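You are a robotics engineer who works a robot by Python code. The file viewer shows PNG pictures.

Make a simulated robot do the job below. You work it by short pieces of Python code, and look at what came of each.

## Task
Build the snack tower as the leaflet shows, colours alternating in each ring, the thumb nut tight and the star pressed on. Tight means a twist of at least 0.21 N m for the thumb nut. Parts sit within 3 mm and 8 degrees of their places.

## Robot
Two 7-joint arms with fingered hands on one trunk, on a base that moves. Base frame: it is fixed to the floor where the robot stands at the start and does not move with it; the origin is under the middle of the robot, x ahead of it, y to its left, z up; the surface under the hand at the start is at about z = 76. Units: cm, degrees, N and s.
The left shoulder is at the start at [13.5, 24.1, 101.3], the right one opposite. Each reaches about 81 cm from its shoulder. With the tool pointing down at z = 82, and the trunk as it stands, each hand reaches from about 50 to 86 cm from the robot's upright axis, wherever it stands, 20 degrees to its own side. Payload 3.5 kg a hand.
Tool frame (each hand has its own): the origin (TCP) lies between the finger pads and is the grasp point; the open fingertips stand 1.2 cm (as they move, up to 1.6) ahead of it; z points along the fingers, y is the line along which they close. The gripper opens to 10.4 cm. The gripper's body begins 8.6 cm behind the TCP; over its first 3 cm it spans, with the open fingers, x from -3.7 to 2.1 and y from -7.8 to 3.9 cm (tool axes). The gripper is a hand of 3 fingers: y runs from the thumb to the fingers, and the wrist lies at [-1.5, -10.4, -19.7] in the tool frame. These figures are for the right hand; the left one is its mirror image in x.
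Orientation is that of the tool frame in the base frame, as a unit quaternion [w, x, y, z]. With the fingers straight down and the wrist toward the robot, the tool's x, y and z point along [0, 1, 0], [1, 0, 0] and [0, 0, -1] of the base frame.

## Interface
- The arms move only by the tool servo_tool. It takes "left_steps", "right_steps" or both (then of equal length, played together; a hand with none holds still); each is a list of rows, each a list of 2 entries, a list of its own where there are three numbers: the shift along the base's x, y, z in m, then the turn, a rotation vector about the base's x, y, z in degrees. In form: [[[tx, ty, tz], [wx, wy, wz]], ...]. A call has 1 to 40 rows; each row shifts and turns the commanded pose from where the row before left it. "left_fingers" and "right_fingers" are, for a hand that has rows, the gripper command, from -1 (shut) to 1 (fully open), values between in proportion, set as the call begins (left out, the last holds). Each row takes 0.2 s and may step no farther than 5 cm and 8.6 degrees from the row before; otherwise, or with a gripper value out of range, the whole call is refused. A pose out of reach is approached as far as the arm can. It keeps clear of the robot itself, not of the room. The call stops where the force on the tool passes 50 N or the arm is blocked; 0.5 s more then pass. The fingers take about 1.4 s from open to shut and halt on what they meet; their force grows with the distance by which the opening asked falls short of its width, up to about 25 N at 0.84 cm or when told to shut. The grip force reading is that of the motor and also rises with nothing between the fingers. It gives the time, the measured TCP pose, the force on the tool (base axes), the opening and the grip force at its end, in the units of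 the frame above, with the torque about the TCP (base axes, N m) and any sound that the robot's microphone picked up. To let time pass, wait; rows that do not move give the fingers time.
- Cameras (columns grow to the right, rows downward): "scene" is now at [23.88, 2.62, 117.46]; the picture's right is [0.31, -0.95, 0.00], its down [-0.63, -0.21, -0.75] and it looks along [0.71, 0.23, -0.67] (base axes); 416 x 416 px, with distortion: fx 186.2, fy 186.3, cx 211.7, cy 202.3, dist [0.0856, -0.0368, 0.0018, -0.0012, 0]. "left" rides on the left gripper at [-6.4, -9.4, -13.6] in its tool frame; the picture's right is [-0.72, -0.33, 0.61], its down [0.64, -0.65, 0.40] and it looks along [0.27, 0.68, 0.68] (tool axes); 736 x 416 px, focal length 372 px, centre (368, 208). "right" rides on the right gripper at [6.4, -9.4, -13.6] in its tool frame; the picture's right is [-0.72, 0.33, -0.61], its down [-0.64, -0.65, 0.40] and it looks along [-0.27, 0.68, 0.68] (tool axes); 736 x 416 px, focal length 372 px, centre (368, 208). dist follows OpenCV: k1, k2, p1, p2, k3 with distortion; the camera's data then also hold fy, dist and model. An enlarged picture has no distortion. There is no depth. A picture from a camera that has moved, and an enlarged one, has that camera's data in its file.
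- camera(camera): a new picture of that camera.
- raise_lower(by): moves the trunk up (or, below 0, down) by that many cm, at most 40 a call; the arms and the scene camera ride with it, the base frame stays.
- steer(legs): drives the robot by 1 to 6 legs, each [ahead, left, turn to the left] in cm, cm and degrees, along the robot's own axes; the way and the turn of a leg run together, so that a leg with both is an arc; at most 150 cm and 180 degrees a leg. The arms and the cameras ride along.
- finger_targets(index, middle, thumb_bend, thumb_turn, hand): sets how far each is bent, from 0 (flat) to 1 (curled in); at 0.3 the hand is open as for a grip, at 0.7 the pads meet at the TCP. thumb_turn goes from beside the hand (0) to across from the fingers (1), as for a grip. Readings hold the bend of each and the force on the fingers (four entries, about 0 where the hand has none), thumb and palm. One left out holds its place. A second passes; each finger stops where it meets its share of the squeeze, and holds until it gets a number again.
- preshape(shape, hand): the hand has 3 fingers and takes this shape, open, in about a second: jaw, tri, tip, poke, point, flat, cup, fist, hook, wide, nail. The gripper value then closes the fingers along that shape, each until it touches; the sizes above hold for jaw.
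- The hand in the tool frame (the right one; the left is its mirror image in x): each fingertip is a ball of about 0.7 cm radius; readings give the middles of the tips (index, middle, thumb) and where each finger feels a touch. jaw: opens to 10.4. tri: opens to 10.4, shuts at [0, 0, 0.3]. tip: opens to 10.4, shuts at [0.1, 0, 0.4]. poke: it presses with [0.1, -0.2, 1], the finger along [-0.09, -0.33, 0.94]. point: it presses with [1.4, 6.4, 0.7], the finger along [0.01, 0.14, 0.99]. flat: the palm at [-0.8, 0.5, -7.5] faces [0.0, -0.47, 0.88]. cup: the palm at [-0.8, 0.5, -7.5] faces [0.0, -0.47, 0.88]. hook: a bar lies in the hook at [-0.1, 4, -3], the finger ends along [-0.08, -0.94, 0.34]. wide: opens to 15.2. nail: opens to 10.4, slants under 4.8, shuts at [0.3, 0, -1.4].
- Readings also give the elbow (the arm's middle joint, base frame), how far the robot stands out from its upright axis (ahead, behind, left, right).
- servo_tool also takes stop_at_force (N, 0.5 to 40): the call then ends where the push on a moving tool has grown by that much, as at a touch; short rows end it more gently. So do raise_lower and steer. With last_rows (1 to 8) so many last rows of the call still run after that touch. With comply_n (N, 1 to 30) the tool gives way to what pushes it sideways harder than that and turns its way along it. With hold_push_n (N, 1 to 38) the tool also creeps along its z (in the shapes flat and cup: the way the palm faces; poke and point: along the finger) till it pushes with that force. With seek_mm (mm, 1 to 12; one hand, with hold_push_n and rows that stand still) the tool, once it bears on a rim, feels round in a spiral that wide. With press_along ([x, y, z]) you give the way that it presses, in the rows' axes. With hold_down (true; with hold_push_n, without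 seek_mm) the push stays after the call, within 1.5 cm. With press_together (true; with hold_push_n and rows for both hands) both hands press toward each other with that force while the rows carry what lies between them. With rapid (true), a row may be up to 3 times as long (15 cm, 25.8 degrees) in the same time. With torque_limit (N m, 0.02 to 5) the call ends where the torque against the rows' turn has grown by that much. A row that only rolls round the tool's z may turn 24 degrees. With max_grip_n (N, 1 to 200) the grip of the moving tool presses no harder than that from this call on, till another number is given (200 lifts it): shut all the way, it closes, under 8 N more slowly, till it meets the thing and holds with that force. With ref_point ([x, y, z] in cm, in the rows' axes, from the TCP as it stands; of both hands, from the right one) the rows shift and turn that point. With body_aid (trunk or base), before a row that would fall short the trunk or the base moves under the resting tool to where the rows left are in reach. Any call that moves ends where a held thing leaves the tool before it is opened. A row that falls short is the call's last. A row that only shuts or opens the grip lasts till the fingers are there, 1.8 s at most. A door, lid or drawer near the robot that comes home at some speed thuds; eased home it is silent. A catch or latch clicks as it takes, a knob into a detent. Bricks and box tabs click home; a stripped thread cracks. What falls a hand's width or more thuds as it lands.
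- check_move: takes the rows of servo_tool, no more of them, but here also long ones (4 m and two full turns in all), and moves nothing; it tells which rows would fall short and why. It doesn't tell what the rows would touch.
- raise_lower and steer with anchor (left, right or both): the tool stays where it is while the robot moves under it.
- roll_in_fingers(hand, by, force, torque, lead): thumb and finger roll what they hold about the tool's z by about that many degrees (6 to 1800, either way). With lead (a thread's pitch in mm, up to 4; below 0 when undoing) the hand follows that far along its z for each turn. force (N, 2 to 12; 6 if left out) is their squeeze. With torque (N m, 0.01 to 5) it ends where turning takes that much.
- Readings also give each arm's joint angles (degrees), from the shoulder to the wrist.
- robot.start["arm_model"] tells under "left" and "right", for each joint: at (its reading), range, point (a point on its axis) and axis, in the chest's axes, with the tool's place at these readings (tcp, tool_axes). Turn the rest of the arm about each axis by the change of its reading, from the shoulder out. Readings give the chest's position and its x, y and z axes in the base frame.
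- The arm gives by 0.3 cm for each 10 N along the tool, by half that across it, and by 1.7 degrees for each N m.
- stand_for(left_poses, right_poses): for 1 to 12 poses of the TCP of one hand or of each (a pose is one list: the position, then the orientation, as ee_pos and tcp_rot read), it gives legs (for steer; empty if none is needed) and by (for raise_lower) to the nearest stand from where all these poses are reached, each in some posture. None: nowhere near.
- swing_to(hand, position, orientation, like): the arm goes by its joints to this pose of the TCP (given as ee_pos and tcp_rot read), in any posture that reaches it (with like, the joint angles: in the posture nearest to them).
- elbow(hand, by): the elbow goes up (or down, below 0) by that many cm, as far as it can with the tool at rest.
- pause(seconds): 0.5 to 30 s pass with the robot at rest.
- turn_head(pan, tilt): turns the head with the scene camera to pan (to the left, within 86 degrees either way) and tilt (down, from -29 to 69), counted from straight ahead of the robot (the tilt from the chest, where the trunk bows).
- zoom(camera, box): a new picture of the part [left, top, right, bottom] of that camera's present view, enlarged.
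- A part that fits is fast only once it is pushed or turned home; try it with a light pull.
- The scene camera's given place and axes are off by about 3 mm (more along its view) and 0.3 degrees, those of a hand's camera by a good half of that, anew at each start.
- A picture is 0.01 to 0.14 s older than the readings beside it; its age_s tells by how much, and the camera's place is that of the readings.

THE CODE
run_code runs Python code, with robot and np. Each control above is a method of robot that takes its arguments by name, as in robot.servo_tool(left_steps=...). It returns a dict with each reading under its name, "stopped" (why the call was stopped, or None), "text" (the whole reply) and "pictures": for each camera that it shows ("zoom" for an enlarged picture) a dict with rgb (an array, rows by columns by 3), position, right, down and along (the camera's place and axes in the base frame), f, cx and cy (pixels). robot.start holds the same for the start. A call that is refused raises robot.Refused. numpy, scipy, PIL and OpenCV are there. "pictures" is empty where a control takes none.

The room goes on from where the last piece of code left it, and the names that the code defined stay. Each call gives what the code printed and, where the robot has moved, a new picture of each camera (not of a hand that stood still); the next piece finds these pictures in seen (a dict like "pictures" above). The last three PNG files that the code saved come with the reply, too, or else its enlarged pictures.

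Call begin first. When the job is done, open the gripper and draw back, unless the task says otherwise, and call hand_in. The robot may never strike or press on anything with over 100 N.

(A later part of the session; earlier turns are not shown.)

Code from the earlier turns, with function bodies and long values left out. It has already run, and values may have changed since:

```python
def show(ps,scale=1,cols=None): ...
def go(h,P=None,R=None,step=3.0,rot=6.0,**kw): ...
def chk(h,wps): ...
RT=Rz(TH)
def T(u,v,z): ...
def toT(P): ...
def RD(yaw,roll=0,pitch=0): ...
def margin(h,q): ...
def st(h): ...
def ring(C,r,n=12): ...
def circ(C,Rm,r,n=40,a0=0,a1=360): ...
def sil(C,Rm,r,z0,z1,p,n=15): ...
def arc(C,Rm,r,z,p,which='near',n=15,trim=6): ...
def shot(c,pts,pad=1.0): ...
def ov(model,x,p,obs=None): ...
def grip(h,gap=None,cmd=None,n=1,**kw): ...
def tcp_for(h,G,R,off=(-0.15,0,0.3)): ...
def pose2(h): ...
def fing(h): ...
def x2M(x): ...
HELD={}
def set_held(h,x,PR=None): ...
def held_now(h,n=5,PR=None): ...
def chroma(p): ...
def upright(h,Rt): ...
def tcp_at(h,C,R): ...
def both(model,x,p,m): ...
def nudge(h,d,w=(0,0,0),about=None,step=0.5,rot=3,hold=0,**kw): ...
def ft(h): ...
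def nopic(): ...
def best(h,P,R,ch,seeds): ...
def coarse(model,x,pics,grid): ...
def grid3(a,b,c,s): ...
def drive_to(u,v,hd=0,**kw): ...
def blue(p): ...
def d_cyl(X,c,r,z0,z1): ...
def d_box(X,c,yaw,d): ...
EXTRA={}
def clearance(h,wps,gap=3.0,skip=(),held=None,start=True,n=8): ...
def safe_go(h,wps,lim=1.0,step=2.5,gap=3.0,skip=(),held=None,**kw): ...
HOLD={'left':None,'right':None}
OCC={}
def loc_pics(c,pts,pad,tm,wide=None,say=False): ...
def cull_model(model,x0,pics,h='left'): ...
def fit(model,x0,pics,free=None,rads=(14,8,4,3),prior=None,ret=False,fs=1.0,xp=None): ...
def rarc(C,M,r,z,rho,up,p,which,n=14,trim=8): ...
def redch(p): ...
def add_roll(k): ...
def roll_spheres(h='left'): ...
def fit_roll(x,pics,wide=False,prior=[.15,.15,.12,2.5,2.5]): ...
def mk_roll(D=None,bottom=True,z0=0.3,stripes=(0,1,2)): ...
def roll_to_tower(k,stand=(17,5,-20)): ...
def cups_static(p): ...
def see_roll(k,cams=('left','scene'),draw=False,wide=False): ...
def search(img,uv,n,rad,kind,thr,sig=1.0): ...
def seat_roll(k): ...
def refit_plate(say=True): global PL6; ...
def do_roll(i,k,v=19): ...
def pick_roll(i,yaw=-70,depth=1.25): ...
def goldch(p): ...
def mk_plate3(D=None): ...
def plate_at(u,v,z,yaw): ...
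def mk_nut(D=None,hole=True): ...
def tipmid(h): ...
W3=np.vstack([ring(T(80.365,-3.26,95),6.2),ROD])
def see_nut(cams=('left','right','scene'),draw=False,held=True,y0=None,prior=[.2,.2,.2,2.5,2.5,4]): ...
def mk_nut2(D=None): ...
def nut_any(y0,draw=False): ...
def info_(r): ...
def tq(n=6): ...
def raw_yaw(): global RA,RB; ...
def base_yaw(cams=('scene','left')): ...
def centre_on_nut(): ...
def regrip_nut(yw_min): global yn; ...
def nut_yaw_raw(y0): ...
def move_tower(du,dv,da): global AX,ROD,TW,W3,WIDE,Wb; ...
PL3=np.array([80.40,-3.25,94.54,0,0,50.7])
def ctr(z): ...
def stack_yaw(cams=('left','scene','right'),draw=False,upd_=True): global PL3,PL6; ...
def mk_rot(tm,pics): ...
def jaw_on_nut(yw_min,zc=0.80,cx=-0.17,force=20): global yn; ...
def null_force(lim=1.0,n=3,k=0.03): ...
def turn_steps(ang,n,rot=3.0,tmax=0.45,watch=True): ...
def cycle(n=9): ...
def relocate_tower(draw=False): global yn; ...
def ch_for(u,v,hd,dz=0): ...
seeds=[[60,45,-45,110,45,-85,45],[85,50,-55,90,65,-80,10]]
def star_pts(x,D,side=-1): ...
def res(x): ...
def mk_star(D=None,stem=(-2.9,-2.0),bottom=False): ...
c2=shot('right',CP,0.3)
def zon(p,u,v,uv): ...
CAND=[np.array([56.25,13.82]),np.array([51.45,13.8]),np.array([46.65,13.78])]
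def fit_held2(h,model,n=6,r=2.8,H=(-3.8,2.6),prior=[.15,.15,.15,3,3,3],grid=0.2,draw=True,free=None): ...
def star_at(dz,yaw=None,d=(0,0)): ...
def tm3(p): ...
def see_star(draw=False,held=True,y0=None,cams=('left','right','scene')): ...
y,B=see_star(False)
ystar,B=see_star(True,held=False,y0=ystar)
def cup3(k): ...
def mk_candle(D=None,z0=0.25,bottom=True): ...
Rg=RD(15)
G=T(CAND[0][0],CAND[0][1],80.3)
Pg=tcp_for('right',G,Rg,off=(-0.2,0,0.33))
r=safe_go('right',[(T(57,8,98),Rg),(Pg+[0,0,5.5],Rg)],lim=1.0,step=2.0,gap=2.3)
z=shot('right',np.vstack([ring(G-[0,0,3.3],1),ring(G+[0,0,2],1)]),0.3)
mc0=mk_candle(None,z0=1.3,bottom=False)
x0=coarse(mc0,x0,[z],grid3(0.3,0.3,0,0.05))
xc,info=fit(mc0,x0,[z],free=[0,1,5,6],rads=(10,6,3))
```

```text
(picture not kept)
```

```python
xc,info=fit(mc0,np.array([56.2,13.82,76.2,0,0,0.55,5.0,0.9]),[c2],free=[0,1,5],rads=(10,6,3),prior=[.3,.3,.1,1,1,.05,.1,.1]); print(xc,info)
x0=coarse(mc0,xc,[z],grid3(0.3,0.3,0,0.05))
xc,info=fit(mc0,x0,[z],free=[0,1,5],rads=(10,6,3),prior=[.3,.3,.1,1,1,.05,.1,.1]); print(xc,info)
xc2,info=fit(mc0,xc,[z,c2],free=[0,1,5,6],rads=(10,6,3),prior=[.3,.3,.1,1,1,.05,.2,.1]); print(xc2,info)
show([ov(mc0,xc,z)],1.5); nopic()
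```

```text
[56.21 13.82 76.2   0.    0.    0.6   5.    0.9 ] {'n': 48, 'inl': 48, 'med': 0.1}
[56.36 13.87 76.2   0.    0.    0.61  5.    0.9 ] {'n': 48, 'inl': 48, 'med': 0.11}
[56.58 13.79 76.2   0.    0.    0.62  4.62  0.9 ] {'n': 55, 'inl': 52, 'med': 0.11}
at 1575 s; pictures: v218.png, v219.png
```

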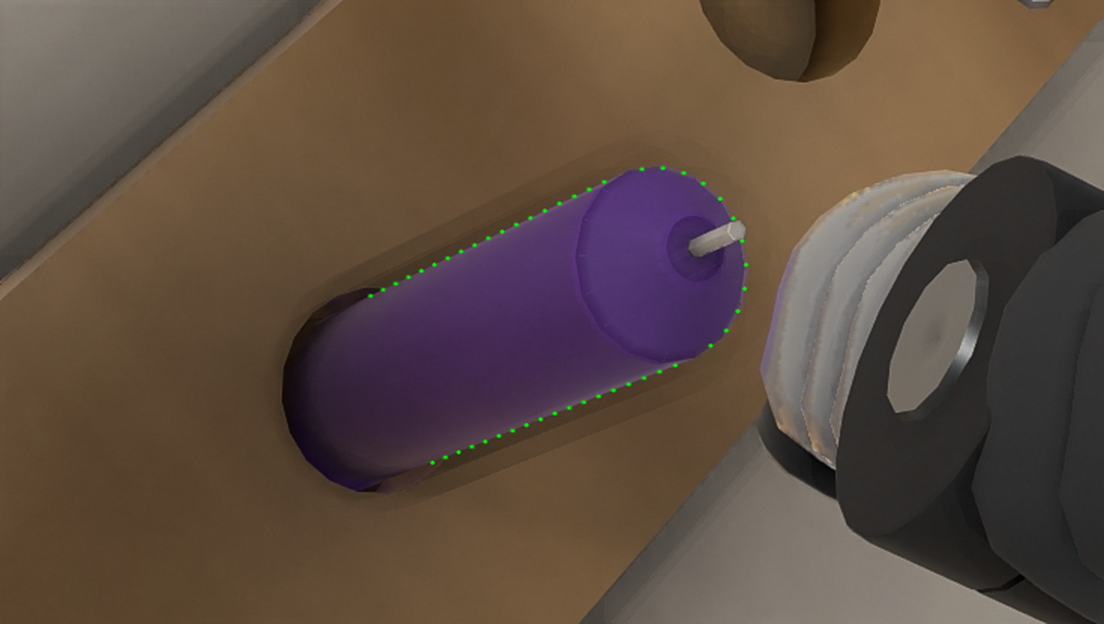

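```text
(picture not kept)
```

```python
DC=[0.60,5.0,0.9]; mc=mk_candle(DC); mcr=mk_candle(DC,z0=1.3,bottom=False)
def grab_candle(i,x,Rg):
    G=T(x[0],x[1],80.3); Pg=tcp_for('right',G,Rg,off=(-0.2,0,0.33))
    r=go('right',Pg,Rg,step=0.5,stop_at_force=2); assert not r['stopped']; ft('right')
    grip('right',cmd=-1,max_grip_n=7,n=7); fing('right')
    set_held('right',np.r_[x[:2],76.2,0,0]); CAND[i]=None
    r=nudge('right',[0,0,1.5],step=0.25,stop_at_force=4); assert not r['stopped']
    nudge('right',[0,0,7],step=1.0,hold=4); fing('right')
    c,m=HELD['right']; HOLD['right']=np.array([np.r_[c+m@[0,0,zz],0.62] for zz in np.linspace(0.5,5,8)])
    PR=pose2('right'); yh=held_now('right',5,PR); C=T(*yh[:3]); z=shot('right',np.vstack([ring(C,1),ring(C+[0,0,6],1)]),0.4)
    return yh,z,PR
yh,z,PR=grab_candle(0,np.array([56.33,13.86]),Rg)
if all(c is None for c in CAND): del EXTRA['candles']
show([ov(mc,yh,z)],1.5); nopic()
```

```text
right [56.29 13.96 80.45] F [-0.33 -0.15 -0.4 ] T [-0.01 -0.02 -0.03] gap 2.24 [0.0, 0.0, 0.0, 0.1, 0.0, 0.1]
right gap 0.49 grip 6.8 ff [4.1, 1.8, 0.0, 0.0, 5.4, 0.1] tips [[0.62, 1.01, 0.45], [-1.11, 0.6, 0.35], [0.0, -0.99, 0.35]] F [-1.1, -0.2, -0.7]
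right gap 0.47 grip 6.7 ff [4.1, 1.9, 0.0, 0.1, 5.4, 0.1] tips [[0.62, 1.01, 0.45], [-1.11, 0.6, 0.35], [0.0, -0.99, 0.35]] F [-1.0, -0.7, -0.1]
at 1584 s; pictures: scene, right, v220.png, v221.png
```

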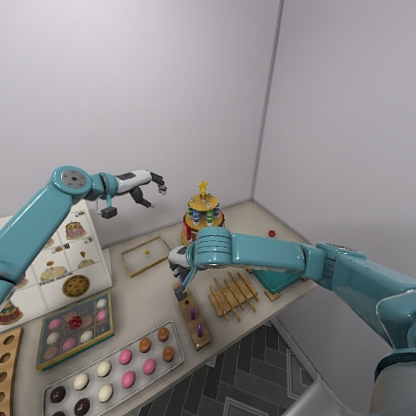

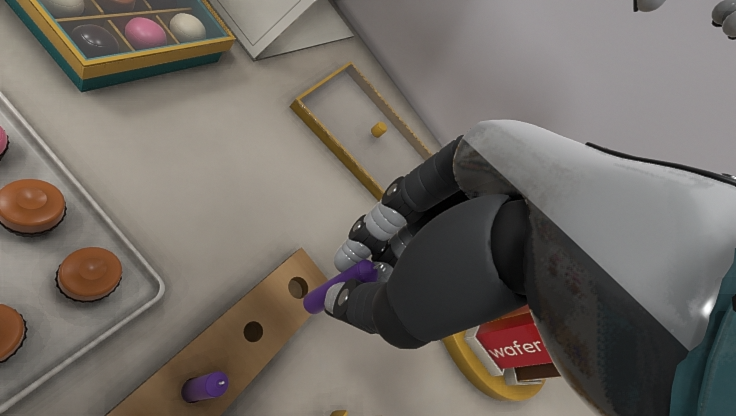

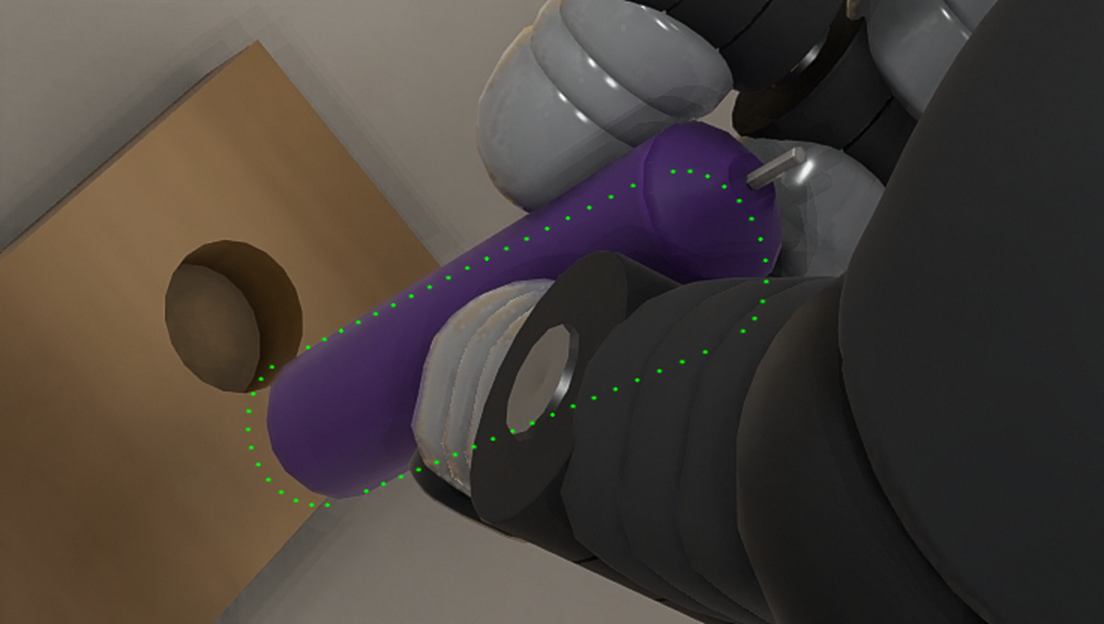

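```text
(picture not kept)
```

```python
def fit_candle(yh,pics,wide=True,prior=[.25,.25,.15,5,5]):
    res=[]
    for w in ([(0,0),(4,0),(-4,0),(0,4),(0,-4)] if wide else [(0,0)]):
        C,M=x2M(yh); G=C+M@[0,0,4.1]; y0=yh.copy(); y0[3:5]+=w; _,M2=x2M(y0); y0[:3]=toT(G-M2@[0,0,4.1])
        m=cull_model(mc,y0,pics,'right'); y1=coarse(m,y0,pics,grid3(0.2,0.2,0,0.1) if wide else grid3(0.1,0.1,0.1,0.1))
        y,info=fit(m,y1,pics,rads=(12,7,3),prior=prior,xp=yh); res.append((info['inl'],-info['med'],y,info))
    res.sort(key=lambda t:t[:2],reverse=True); return res[0][2:]
y,info=fit_candle(yh,[z]); print(y-yh,info); set_held('right',y,PR); im1=ov(mc,y,z)
def cspheres():
    c,m=HELD['right']; HOLD['right']=np.array([np.r_[c+m@[0,0,zz],0.62] for zz in np.linspace(0.5,5,8)])
cspheres()
def candle_at(k,dz,yaw):
    R=upright('right',RD(yaw)); return tcp_at('right',T(*cup3(k))+[0,0,dz],R),R
r=safe_go('right',[(T(58,8,100),RD(15)),(T(66,-4,111),RD(25))],lim=1.0,step=2.0,gap=0.6,held=HOLD['right'])
drive_to(18,24,2); st('right'); st('left')
Wc=[candle_at(2,12,45),candle_at(2,3.0,45)]
print(clearance('right',Wc,0.6,held=HOLD['right']))
r=safe_go('right',Wc,lim=0.8,step=1.5,gap=0.6,held=HOLD['right']); st('right')
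OCC['star']=EXTRA['topstar']
def see_candle(k,draw=False,wide=False,cams=('left','right','scene'),y0=None):
    PR=pose2('right'); yh=held_now('right',5,PR) if y0 is None else np.array(y0,float); C=T(*yh[:3]); cp=T(*cup3(k))
    pts=np.vstack([ring(C,1),ring(C+[0,0,5.5],1),ring(cp,1.2)])
    pics=[loc_pics(c,pts,0.5,tm3,wide=W3) for c in cams]
    y,info=fit_candle(yh,pics,wide)
    if y0 is None: set_held('right',y,PR); cspheres()
    d=cup3(k)-y[:3]; print('candle to go',d,'tilt',y[3:],info)
    if draw: show([both(mc,y,p,tm3) for p in pics],1.2,cols=2)
    return y,d
y,d=see_candle(2,True,True); nopic()
```

```text
[ 0.11 -0.06  0.09 -2.43  2.4 ] {'n': 40, 'inl': 39, 'med': 0.28}
base now (table) [18.48 23.83] 1.8999999999999986
right T [ 74.41  -6.12 110.89] rv [-0.2  0.2 25. ] F [0.8, 0.1, -0.1] gap 0.55 grip 7.5 q [ 75  52 -32  97  71 -94   8] elb [ 46.2 -21.9 113.2] wr [ 65.6 -11.7 130.7]
left T [ 84.34  11.69 104.39] rv [-17.2 -26.5 -63.6] F [-0.1, -0.8, -0.3] gap 3.52 grip 0.0 q [ 81  -8 -43  40  81 -49 -44] elb [ 53.6  42.9 111.9] wr [ 77.9  29.6 116.4]
[('topstar', 1.2), ('nut', 2.4), ('p3', 2.8)]
right T [ 82.28  -8.37 101.82] rv [ 3.2 -2.2 45.1] F [0.4, -0.2, 0.2] gap 0.3 grip 7.0 q [ 74  41 -32  62  77 -83 -36] elb [ 49.5 -17.7 111.2] wr [ 75.7 -17.9 121. ]
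candle to go [ 0.04  0.18 -3.28] tilt [ 1.31 -3.74] {'n': 84, 'inl': 69, 'med': 0.6}
at 1592 s; pictures: scene, right, left, v222.png, v223.png
```

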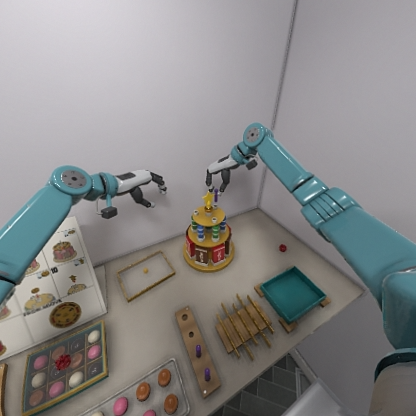

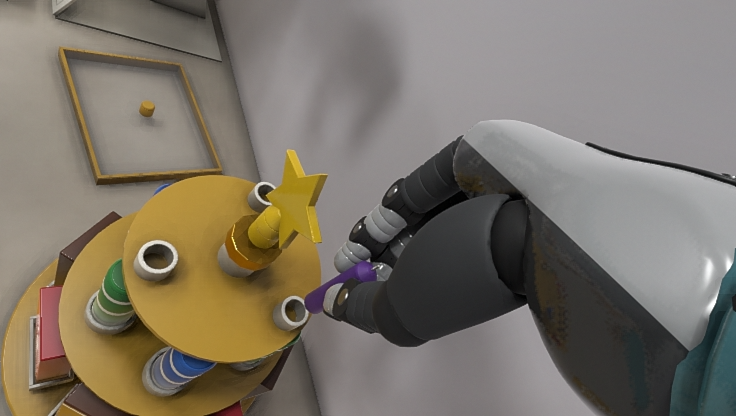

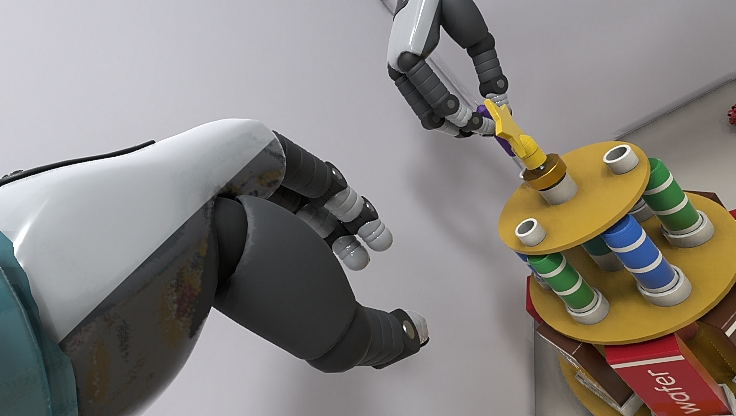

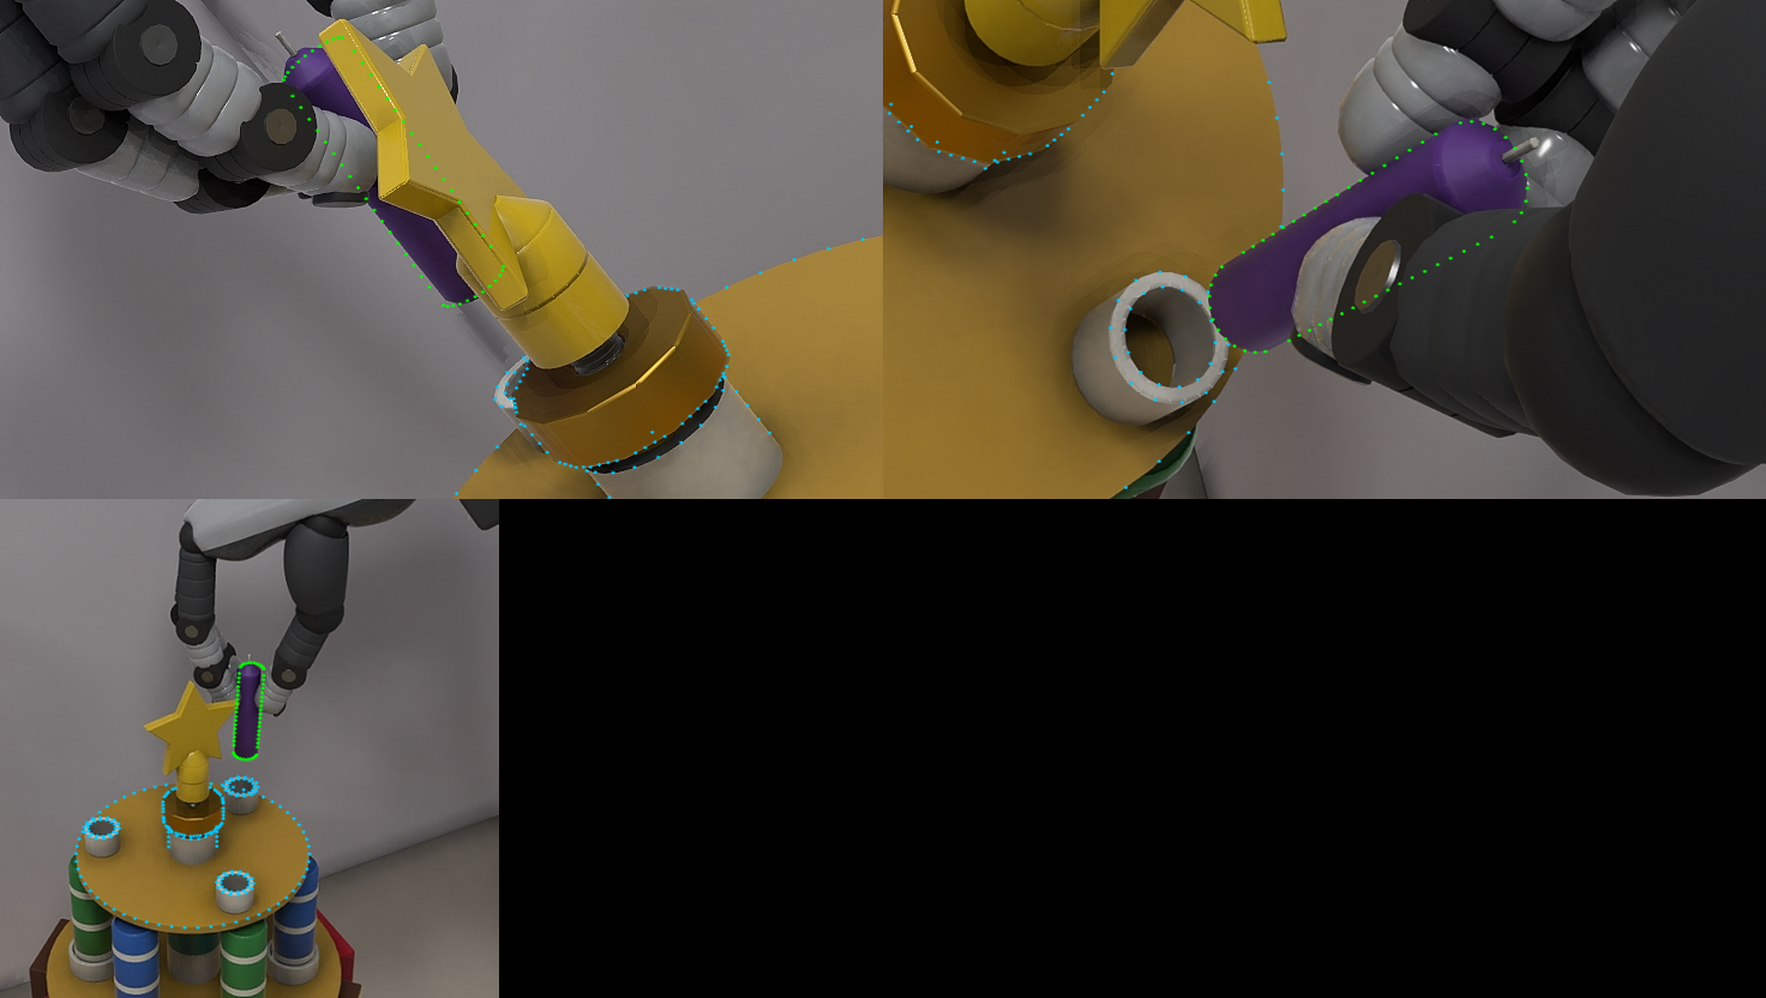

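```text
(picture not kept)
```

```python
PR=pose2('right'); C=T(*y[:3]); pts=np.vstack([ring(C,1),ring(C+[0,0,5.5],1),ring(T(*cup3(2)),1.2)])
pics=[loc_pics(c,pts,0.5,tm3,wide=W3,say=True) for c in('left','right','scene')]
mcf=mk_candle(None); x0=np.r_[y,DC]; m=cull_model(mcf,x0,pics,'right')
xf,info=fit(m,x0,pics,free=[0,1,2,3,4,5,6],rads=(10,6,3),prior=[.3,.3,.3,5,5,.05,.3,1]); print(xf,info)
show([both(mcf,xf,p,tm3) for p in pics],1.2,cols=2); nopic()
```

```text
left [0.05 0.03 0.   0.02 0.05 0.03] {'n': 252, 'inl': 235, 'med': 0.18}
  right [ 0.07  0.03 -0.07  0.02  0.06 -0.04] {'n': 212, 'inl': 197, 'med': 0.31}
  scene [ 0.08  0.1   0.09 -0.01  0.04  0.04] {'n': 378, 'inl': 354, 'med': 0.29}
[82.51 -8.25 98.11  0.38 -1.2   0.58  4.84  0.9 ] {'n': 90, 'inl': 86, 'med': 0.33}
at 1592 s; pictures: v224.png, v225.png
```

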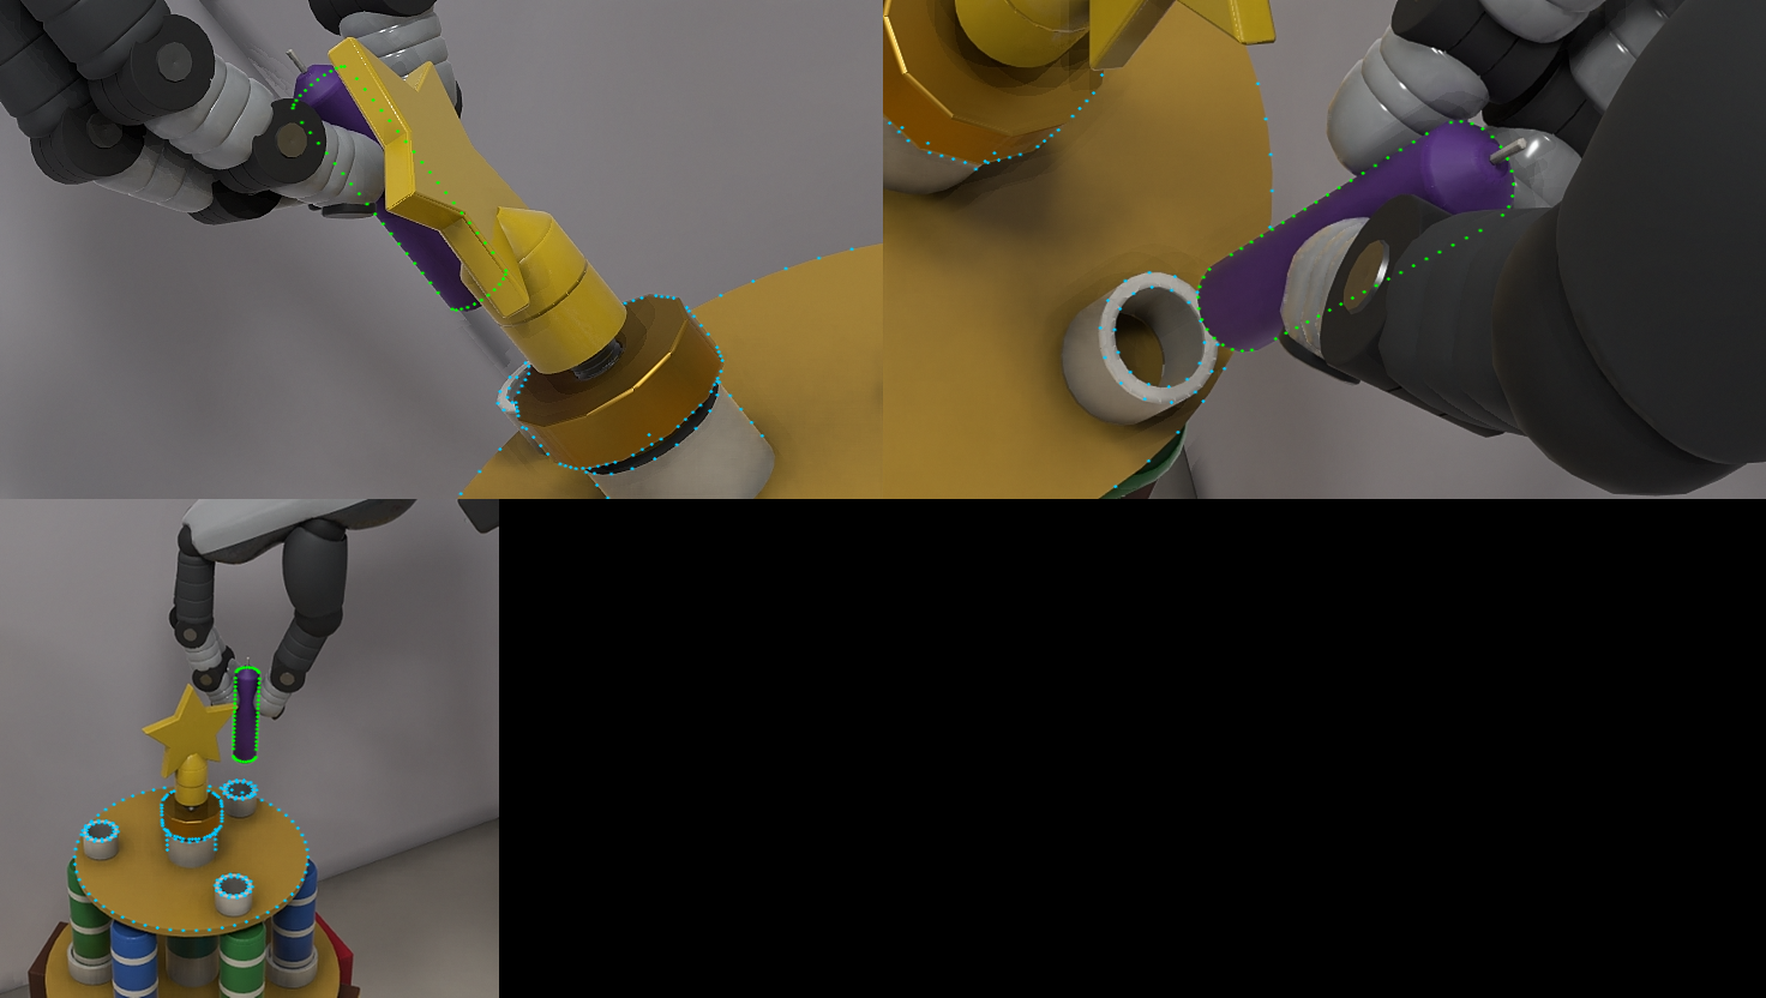

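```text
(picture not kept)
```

```python
DC=[0.587,4.85,0.9]; mc=mk_candle(DC); mcr=mk_candle(DC,z0=1.3,bottom=False); set_held('right',xf[:5],PR)
def mcup(x,p,ref):
    C=T(*x[:3])+[0,0,1.193]
    return [(*circ(C,RT,0.871,20),blue,'pos',2),(*circ(C,RT,0.668,20),blue,'neg',2)]
def fit_cup(k,pics):
    c0=cup3_0(k); m=cull_model(mcup,c0,pics,'right'); x,info=fit(m,c0,pics,free=[0,1],rads=(6,4,3),prior=[.1,.1,.1]); print('cup',k,x-c0,info); return x-c0
cup3_0=cup3; CUPD={0:np.zeros(3),1:np.zeros(3),2:np.zeros(3)}
def cup3(k): return cup3_0(k)+CUPD[k]
for p in pics[1:]: fit_cup(2,[p])
CUPD[2]=fit_cup(2,pics[1:])
def seat_candle(k):
    for t in range(4):
        for i in range(8):
            y,d=see_candle(k); assert np.abs(d[:2]).max()<0.6
            okw=np.abs(y[3:]).max()<1.2
            if np.hypot(d[0],d[1])<0.045 and okw and d[2]>-1.75: break
            g=0.85 if i==0 else 0.65
            nudge('right',[g*d[0],g*d[1],(d[2]+1.5) if abs(d[2]+1.5)>0.15 else 0],[0,0,0] if okw else [-g*y[3],-g*y[4],0],about=T(*y[:3]),hold=2)
        r=nudge('right',[0,0,d[2]-0.3],step=0.08,stop_at_force=2.0); ft('right')
        y,d=see_candle(k,draw=True)
        if -d[2]<0.3: return True
        nudge('right',[0,0,0.3],hold=2)
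    return False
print(seat_candle(2)); nopic()
```

```text
cup 2 [-0.   -0.01  0.  ] {'n': 38, 'inl': 37, 'med': 0.21}
cup 2 [-0.  0.  0.] {'n': 40, 'inl': 40, 'med': 0.26}
cup 2 [-0.   -0.01  0.  ] {'n': 78, 'inl': 77, 'med': 0.28}
candle to go [ 0.1   0.19 -3.33] tilt [ 0.66 -1.74] {'n': 89, 'inl': 85, 'med': 0.41}
candle to go [ 0.   -0.   -1.52] tilt [-0.29 -0.29] {'n': 92, 'inl': 87, 'med': 0.47}
STOPPED: stopped in row 20 (right hand): the force on the tool changed by as much as was asked; the commanded pose now lies on the row's line, as far along as the tool got
right [82.43 -8.08 98.66] F [-0.76  0.31  1.2 ] T [ 0.    0.02 -0.02] gap 0.37 [5.7, 2.8, 0.0, 0.1, 6.7, 0.1]
candle to go [0.24 0.03 0.06] tilt [-2.21  6.58] {'n': 63, 'inl': 45, 'med': 0.58}
True
at 1598 s; pictures: scene, right, v226.png, v227.png
```

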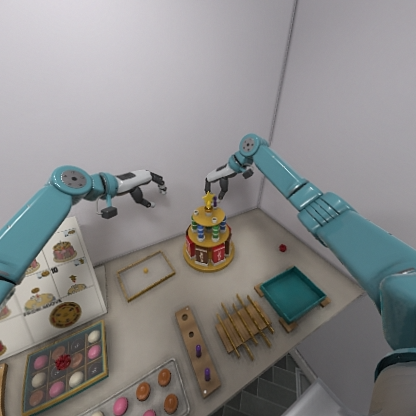

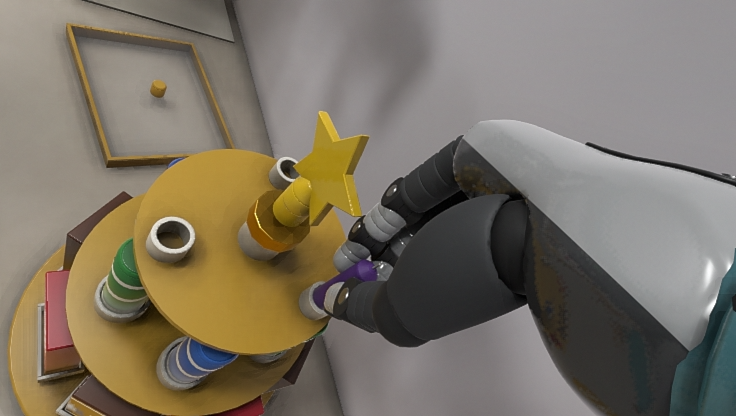

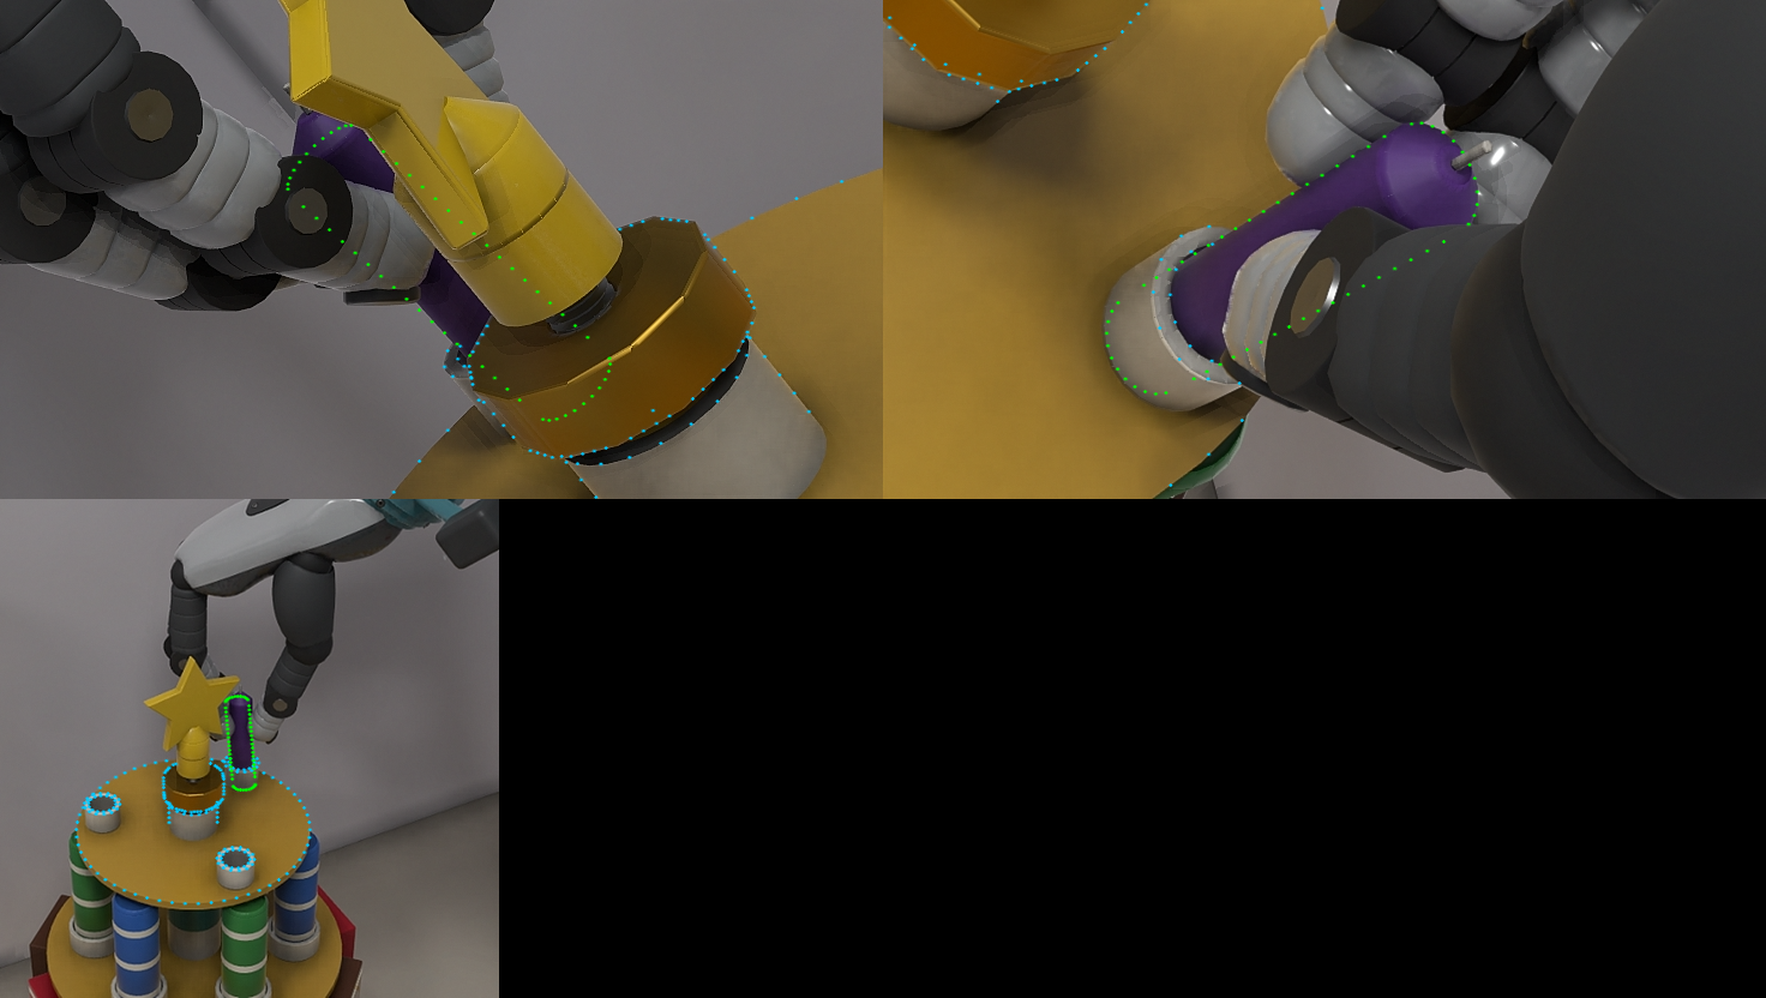

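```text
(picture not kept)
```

```python
def release_candle(k):
    grip('right',gap=2.1,n=4); fing('right'); HOLD['right']=None
    r=nudge('right',[0,0,3.5],step=0.4,stop_at_force=2.2); assert not r['stopped']
    r=nudge('right',[0,0,7],step=1.0)
    c=cup3(k); EXTRA['cand%d'%k]=(lambda c:lambda X:d_cyl(X,c,0.62,94.8,100.6))(c)
def standing(k,draw=True,cams=('left','right','scene')):
    c=cup3(k); C=T(*c); pts=np.vstack([ring(C,1.2),ring(C+[0,0,5.8],1)])
    pics=[loc_pics(c_,pts,0.5,tm3,wide=W3) for c_ in cams]; x0=np.r_[c,0,0]
    m=cull_model(mk_candle(DC,z0=1.7,bottom=False),x0,pics,'right')
    y,info=fit(m,x0,pics,rads=(10,6,3),prior=[.1,.1,.3,3,3]); print('candle',k,'off',y[:3]-c,'tilt',y[3:],info)
    if draw: show([both(mcr,y,p,tm3) for p in pics],1.2,cols=2)
    return y
release_candle(2); y=standing(2); nopic()
```

```text
right gap 2.15 grip 0.0 ff [0.1, 0.1, 0.1, 0.0, 0.1, 0.0] tips [[0.56, 1.8, 0.34], [-1.09, 1.76, 0.29], [0.0, -1.8, 0.28]] F [-0.2, 0.3, -0.2]
candle 2 off [-0.06  0.    0.16] tilt [-0.08 -0.02] {'n': 115, 'inl': 114, 'med': 0.46}
at 1604 s; pictures: scene, right, v228.png, v229.png
```

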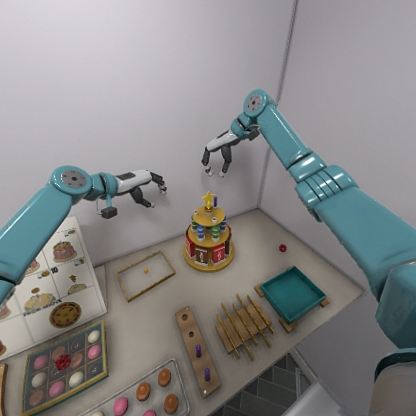

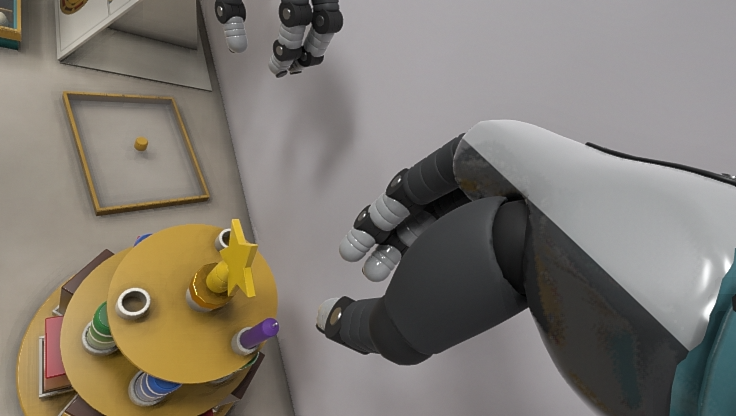

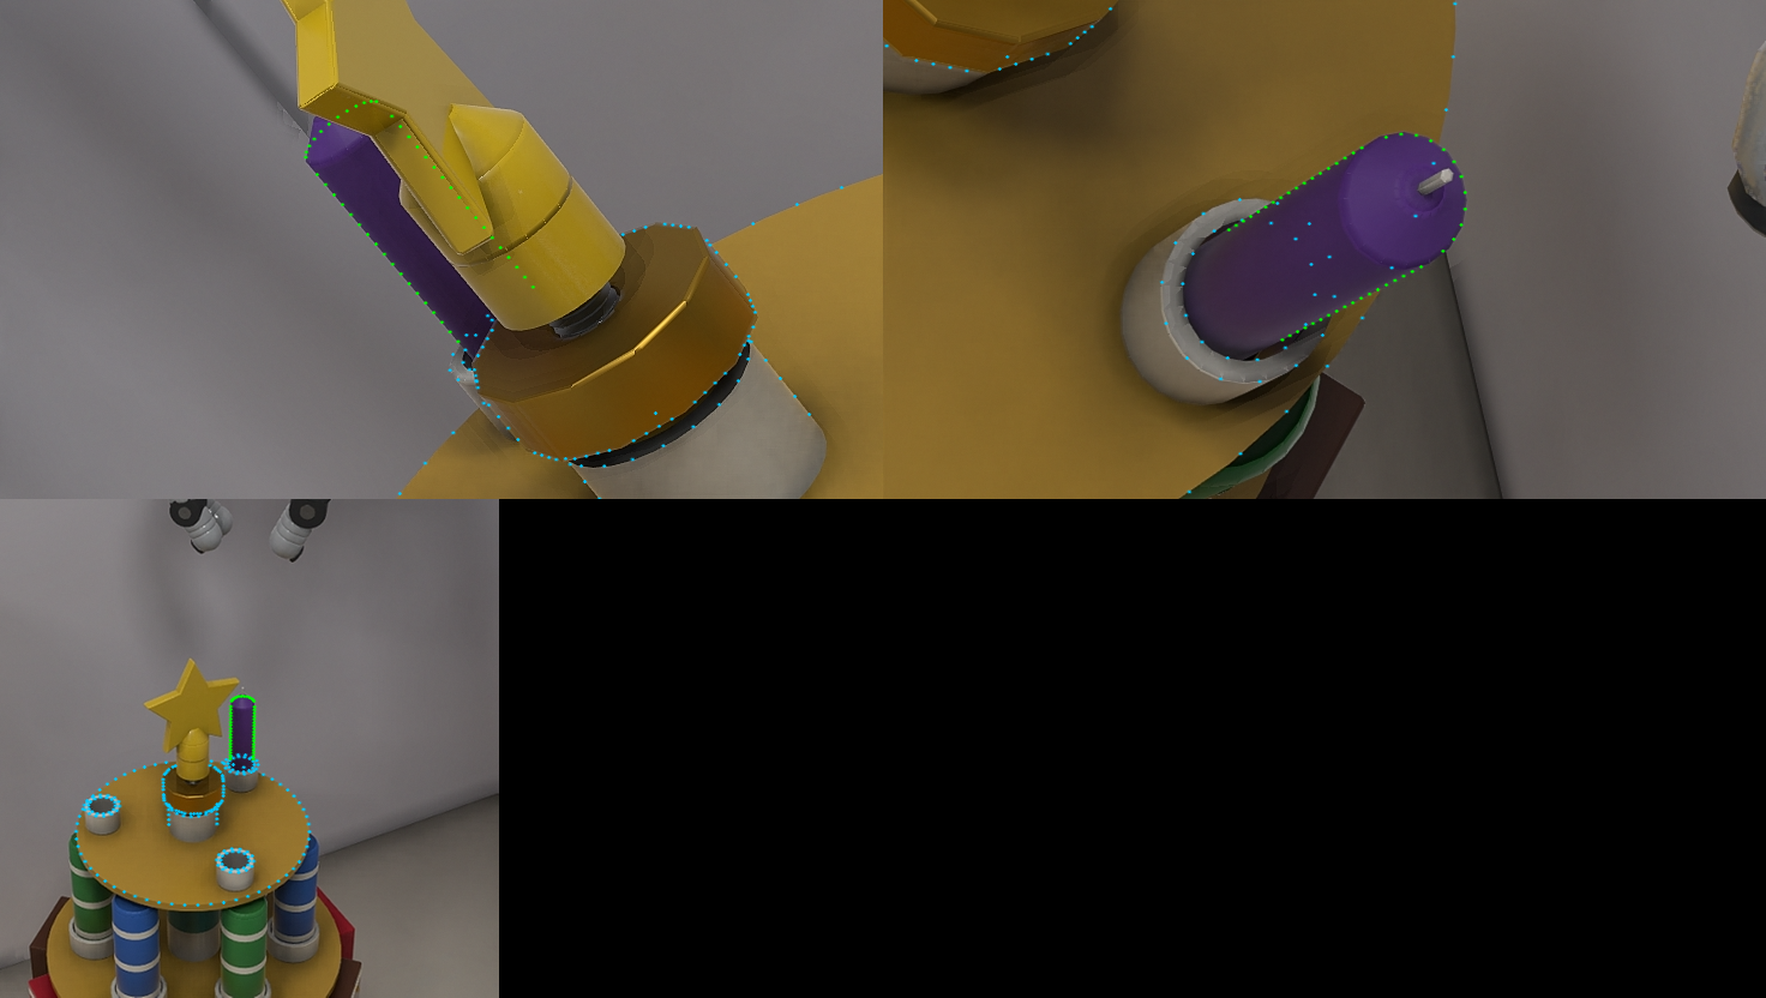

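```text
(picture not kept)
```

```python
OCC['cand2']=EXTRA['cand2']
def fetch_candle(i,stand,yaw=15):
    global Rg
    r=safe_go('right',[(T(68,-2,111),RD(15))],lim=1.0,step=2.0,gap=2.3)
    drive_to(*stand); Rg=RD(yaw); G=T(CAND[i][0],CAND[i][1],80.3); Pg=tcp_for('right',G,Rg,off=(-0.2,0,0.33))
    t=chk('right',[(Pg+[0,-3,17],Rg),(Pg+[0,0,5.5],Rg),(Pg,Rg)])['text']; assert t.startswith('every'),t
    r=safe_go('right',[(Pg+[0,-3,17],Rg),(Pg+[0,0,5.5],Rg)],lim=1.0,step=2.0,gap=2.3); st('right')
    z=shot('right',np.vstack([ring(G-[0,0,3.3],1),ring(G+[0,0,2],1)]),0.3)
    x0=np.r_[CAND[i],76.33,0,0]; x0=coarse(mcr,x0,[z],grid3(0.3,0.3,0,0.05))
    x,info=fit(mcr,x0,[z],free=[0,1],rads=(10,6,3),prior=[.3,.3,.1,1,1]); print('rack',x,info)
    assert info['inl']>40 and np.abs(x[:2]-CAND[i]).max()<0.4
    yh,z2,PR=grab_candle(i,x,Rg); yh[2]+=0.13
    y,info=fit_candle(yh,[z2]); print('held',y-yh,info); set_held('right',y,PR); cspheres()
    show([ov(mcr,x,z),ov(mc,y,z2)],1.2)
fetch_candle(1,(8,24,2)); nopic()
```

```text
base now (table) [ 8.04 23.94] 2.0
right T [51.54 13.91 86.04] rv [ 0.1  0.2 15. ] F [0.3, 0.4, 1.1] gap 2.15 grip 0.0 q [ 46  38 -60 128  22 -87  57] elb [ 32.8 -15.8  99.6] wr [ 41.9   9.9 105.9]
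rack [51.43 13.81 76.33  0.    0.  ] {'n': 48, 'inl': 27, 'med': 0.65}
Traceback (most recent call last):
  File "code219", line 16, in <module>
    fetch_candle(1,(8,24,2)); nopic()
    ~~~~~~~~~~~~^^^^^^^^^^^^
  File "code219", line 12, in fetch_candle
    assert info['inl']>40 and np.abs(x[:2]-CAND[i]).max()<0.4
           ^^^^^^^^^^^^^^^^^^^^^^^^^^^^^^^^^^^^^^^^^^^^^^^^^^
AssertionError
at 1611 s; pictures: scene, right, left, 3620_zoom.png
```

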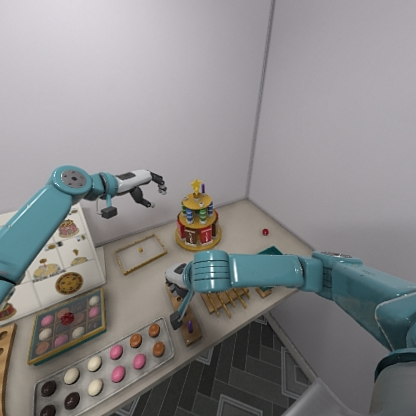

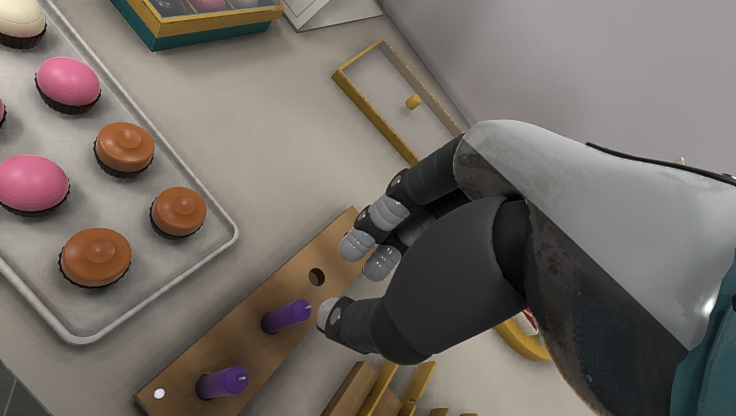

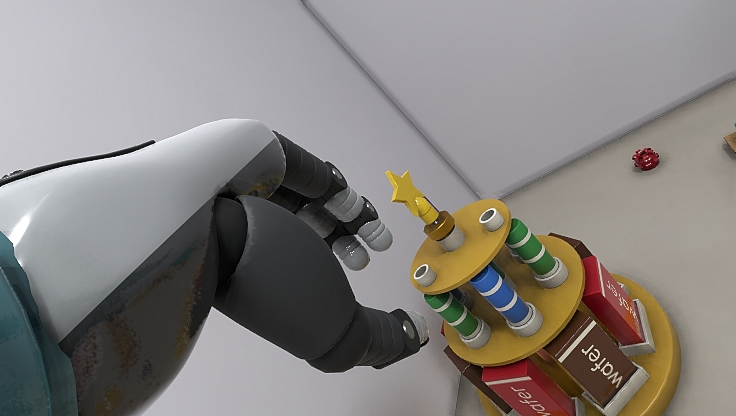

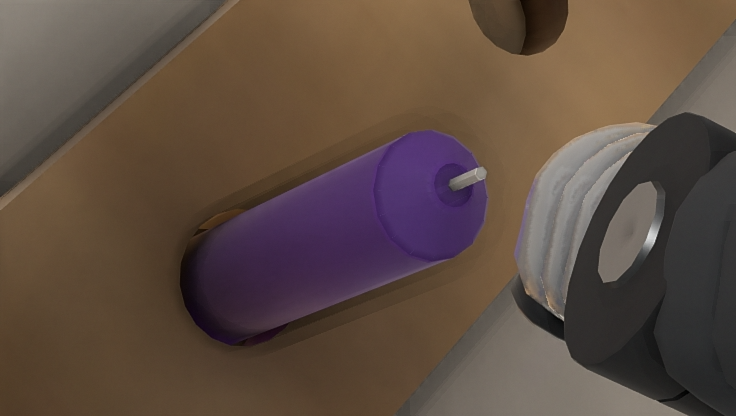

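```python
mrack=mk_candle([0.605,4.87,0.9],z0=1.3,bottom=False)
def take_candle(i):
    G=T(CAND[i][0],CAND[i][1],80.3)
    z=shot('right',np.vstack([ring(G-[0,0,3.3],1),ring(G+[0,0,2],1)]),0.3)
    x0=np.r_[CAND[i],76.33,0,0]; x0=coarse(mrack,x0,[z],grid3(0.3,0.3,0,0.05))
    x,info=fit(mrack,x0,[z],free=[0,1],rads=(10,6,3),prior=[.3,.3,.1,1,1]); print('rack',x,info)
    assert info['inl']>36 and np.abs(x[:2]-CAND[i]).max()<0.4
    yh,z2,PR=grab_candle(i,x,Rg); yh[2]+=0.13
    y,info=fit_candle(yh,[z2]); print('held',y-yh,info); set_held('right',y,PR); cspheres()
    show([ov(mrack,x,z),ov(mc,y,z2)],1.2)
take_candle(1); nopic()
```

```text
rack [51.41 13.83 76.33  0.    0.  ] {'n': 48, 'inl': 47, 'med': 0.29}
right [51.24 14.15 80.71] F [-0.1  -0.69  0.1 ] T [ 0.    0.01 -0.02] gap 2.15 [0.1, 0.0, 0.0, 0.1, 0.1, 0.1]
right gap 0.53 grip 5.8 ff [2.6, 2.7, 0.0, 0.0, 3.9, 0.0] tips [[0.54, 0.69, 0.39], [-1.04, 1.03, 0.3], [-0.04, -0.92, 0.2]] F [0.1, -0.3, 0.4]
right gap 0.64 grip 5.8 ff [2.2, 3.5, 0.0, 0.0, 4.5, 0.1] tips [[0.66, 0.54, 0.31], [-1.14, 1.12, 0.33], [-0.07, -0.96, 0.22]] F [0.5, -0.7, -0.5]
held [-0.02  0.05  0.24  1.74  3.39] {'n': 34, 'inl': 33, 'med': 0.41}
at 1621 s; pictures: scene, right, v230.png, v231.png
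```

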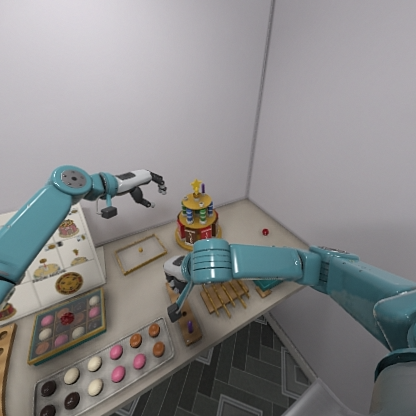

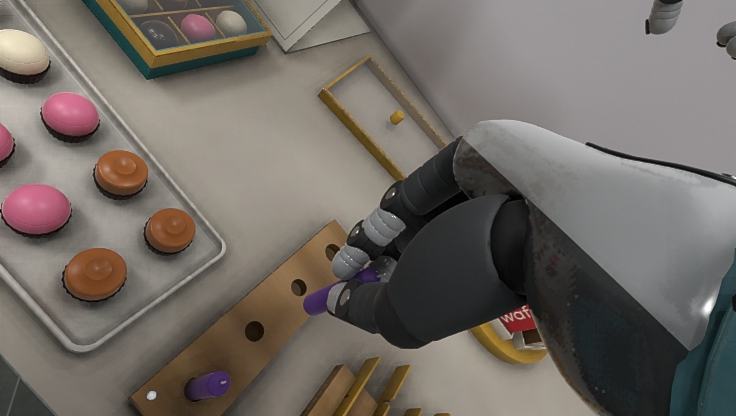

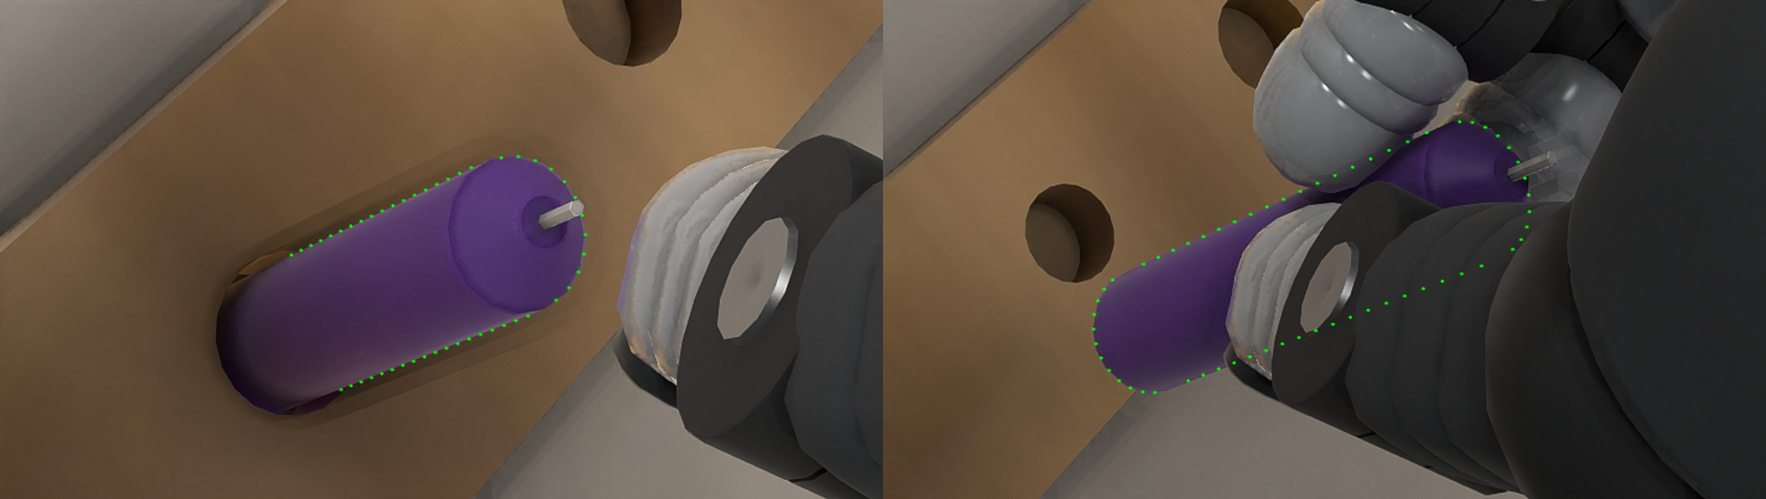

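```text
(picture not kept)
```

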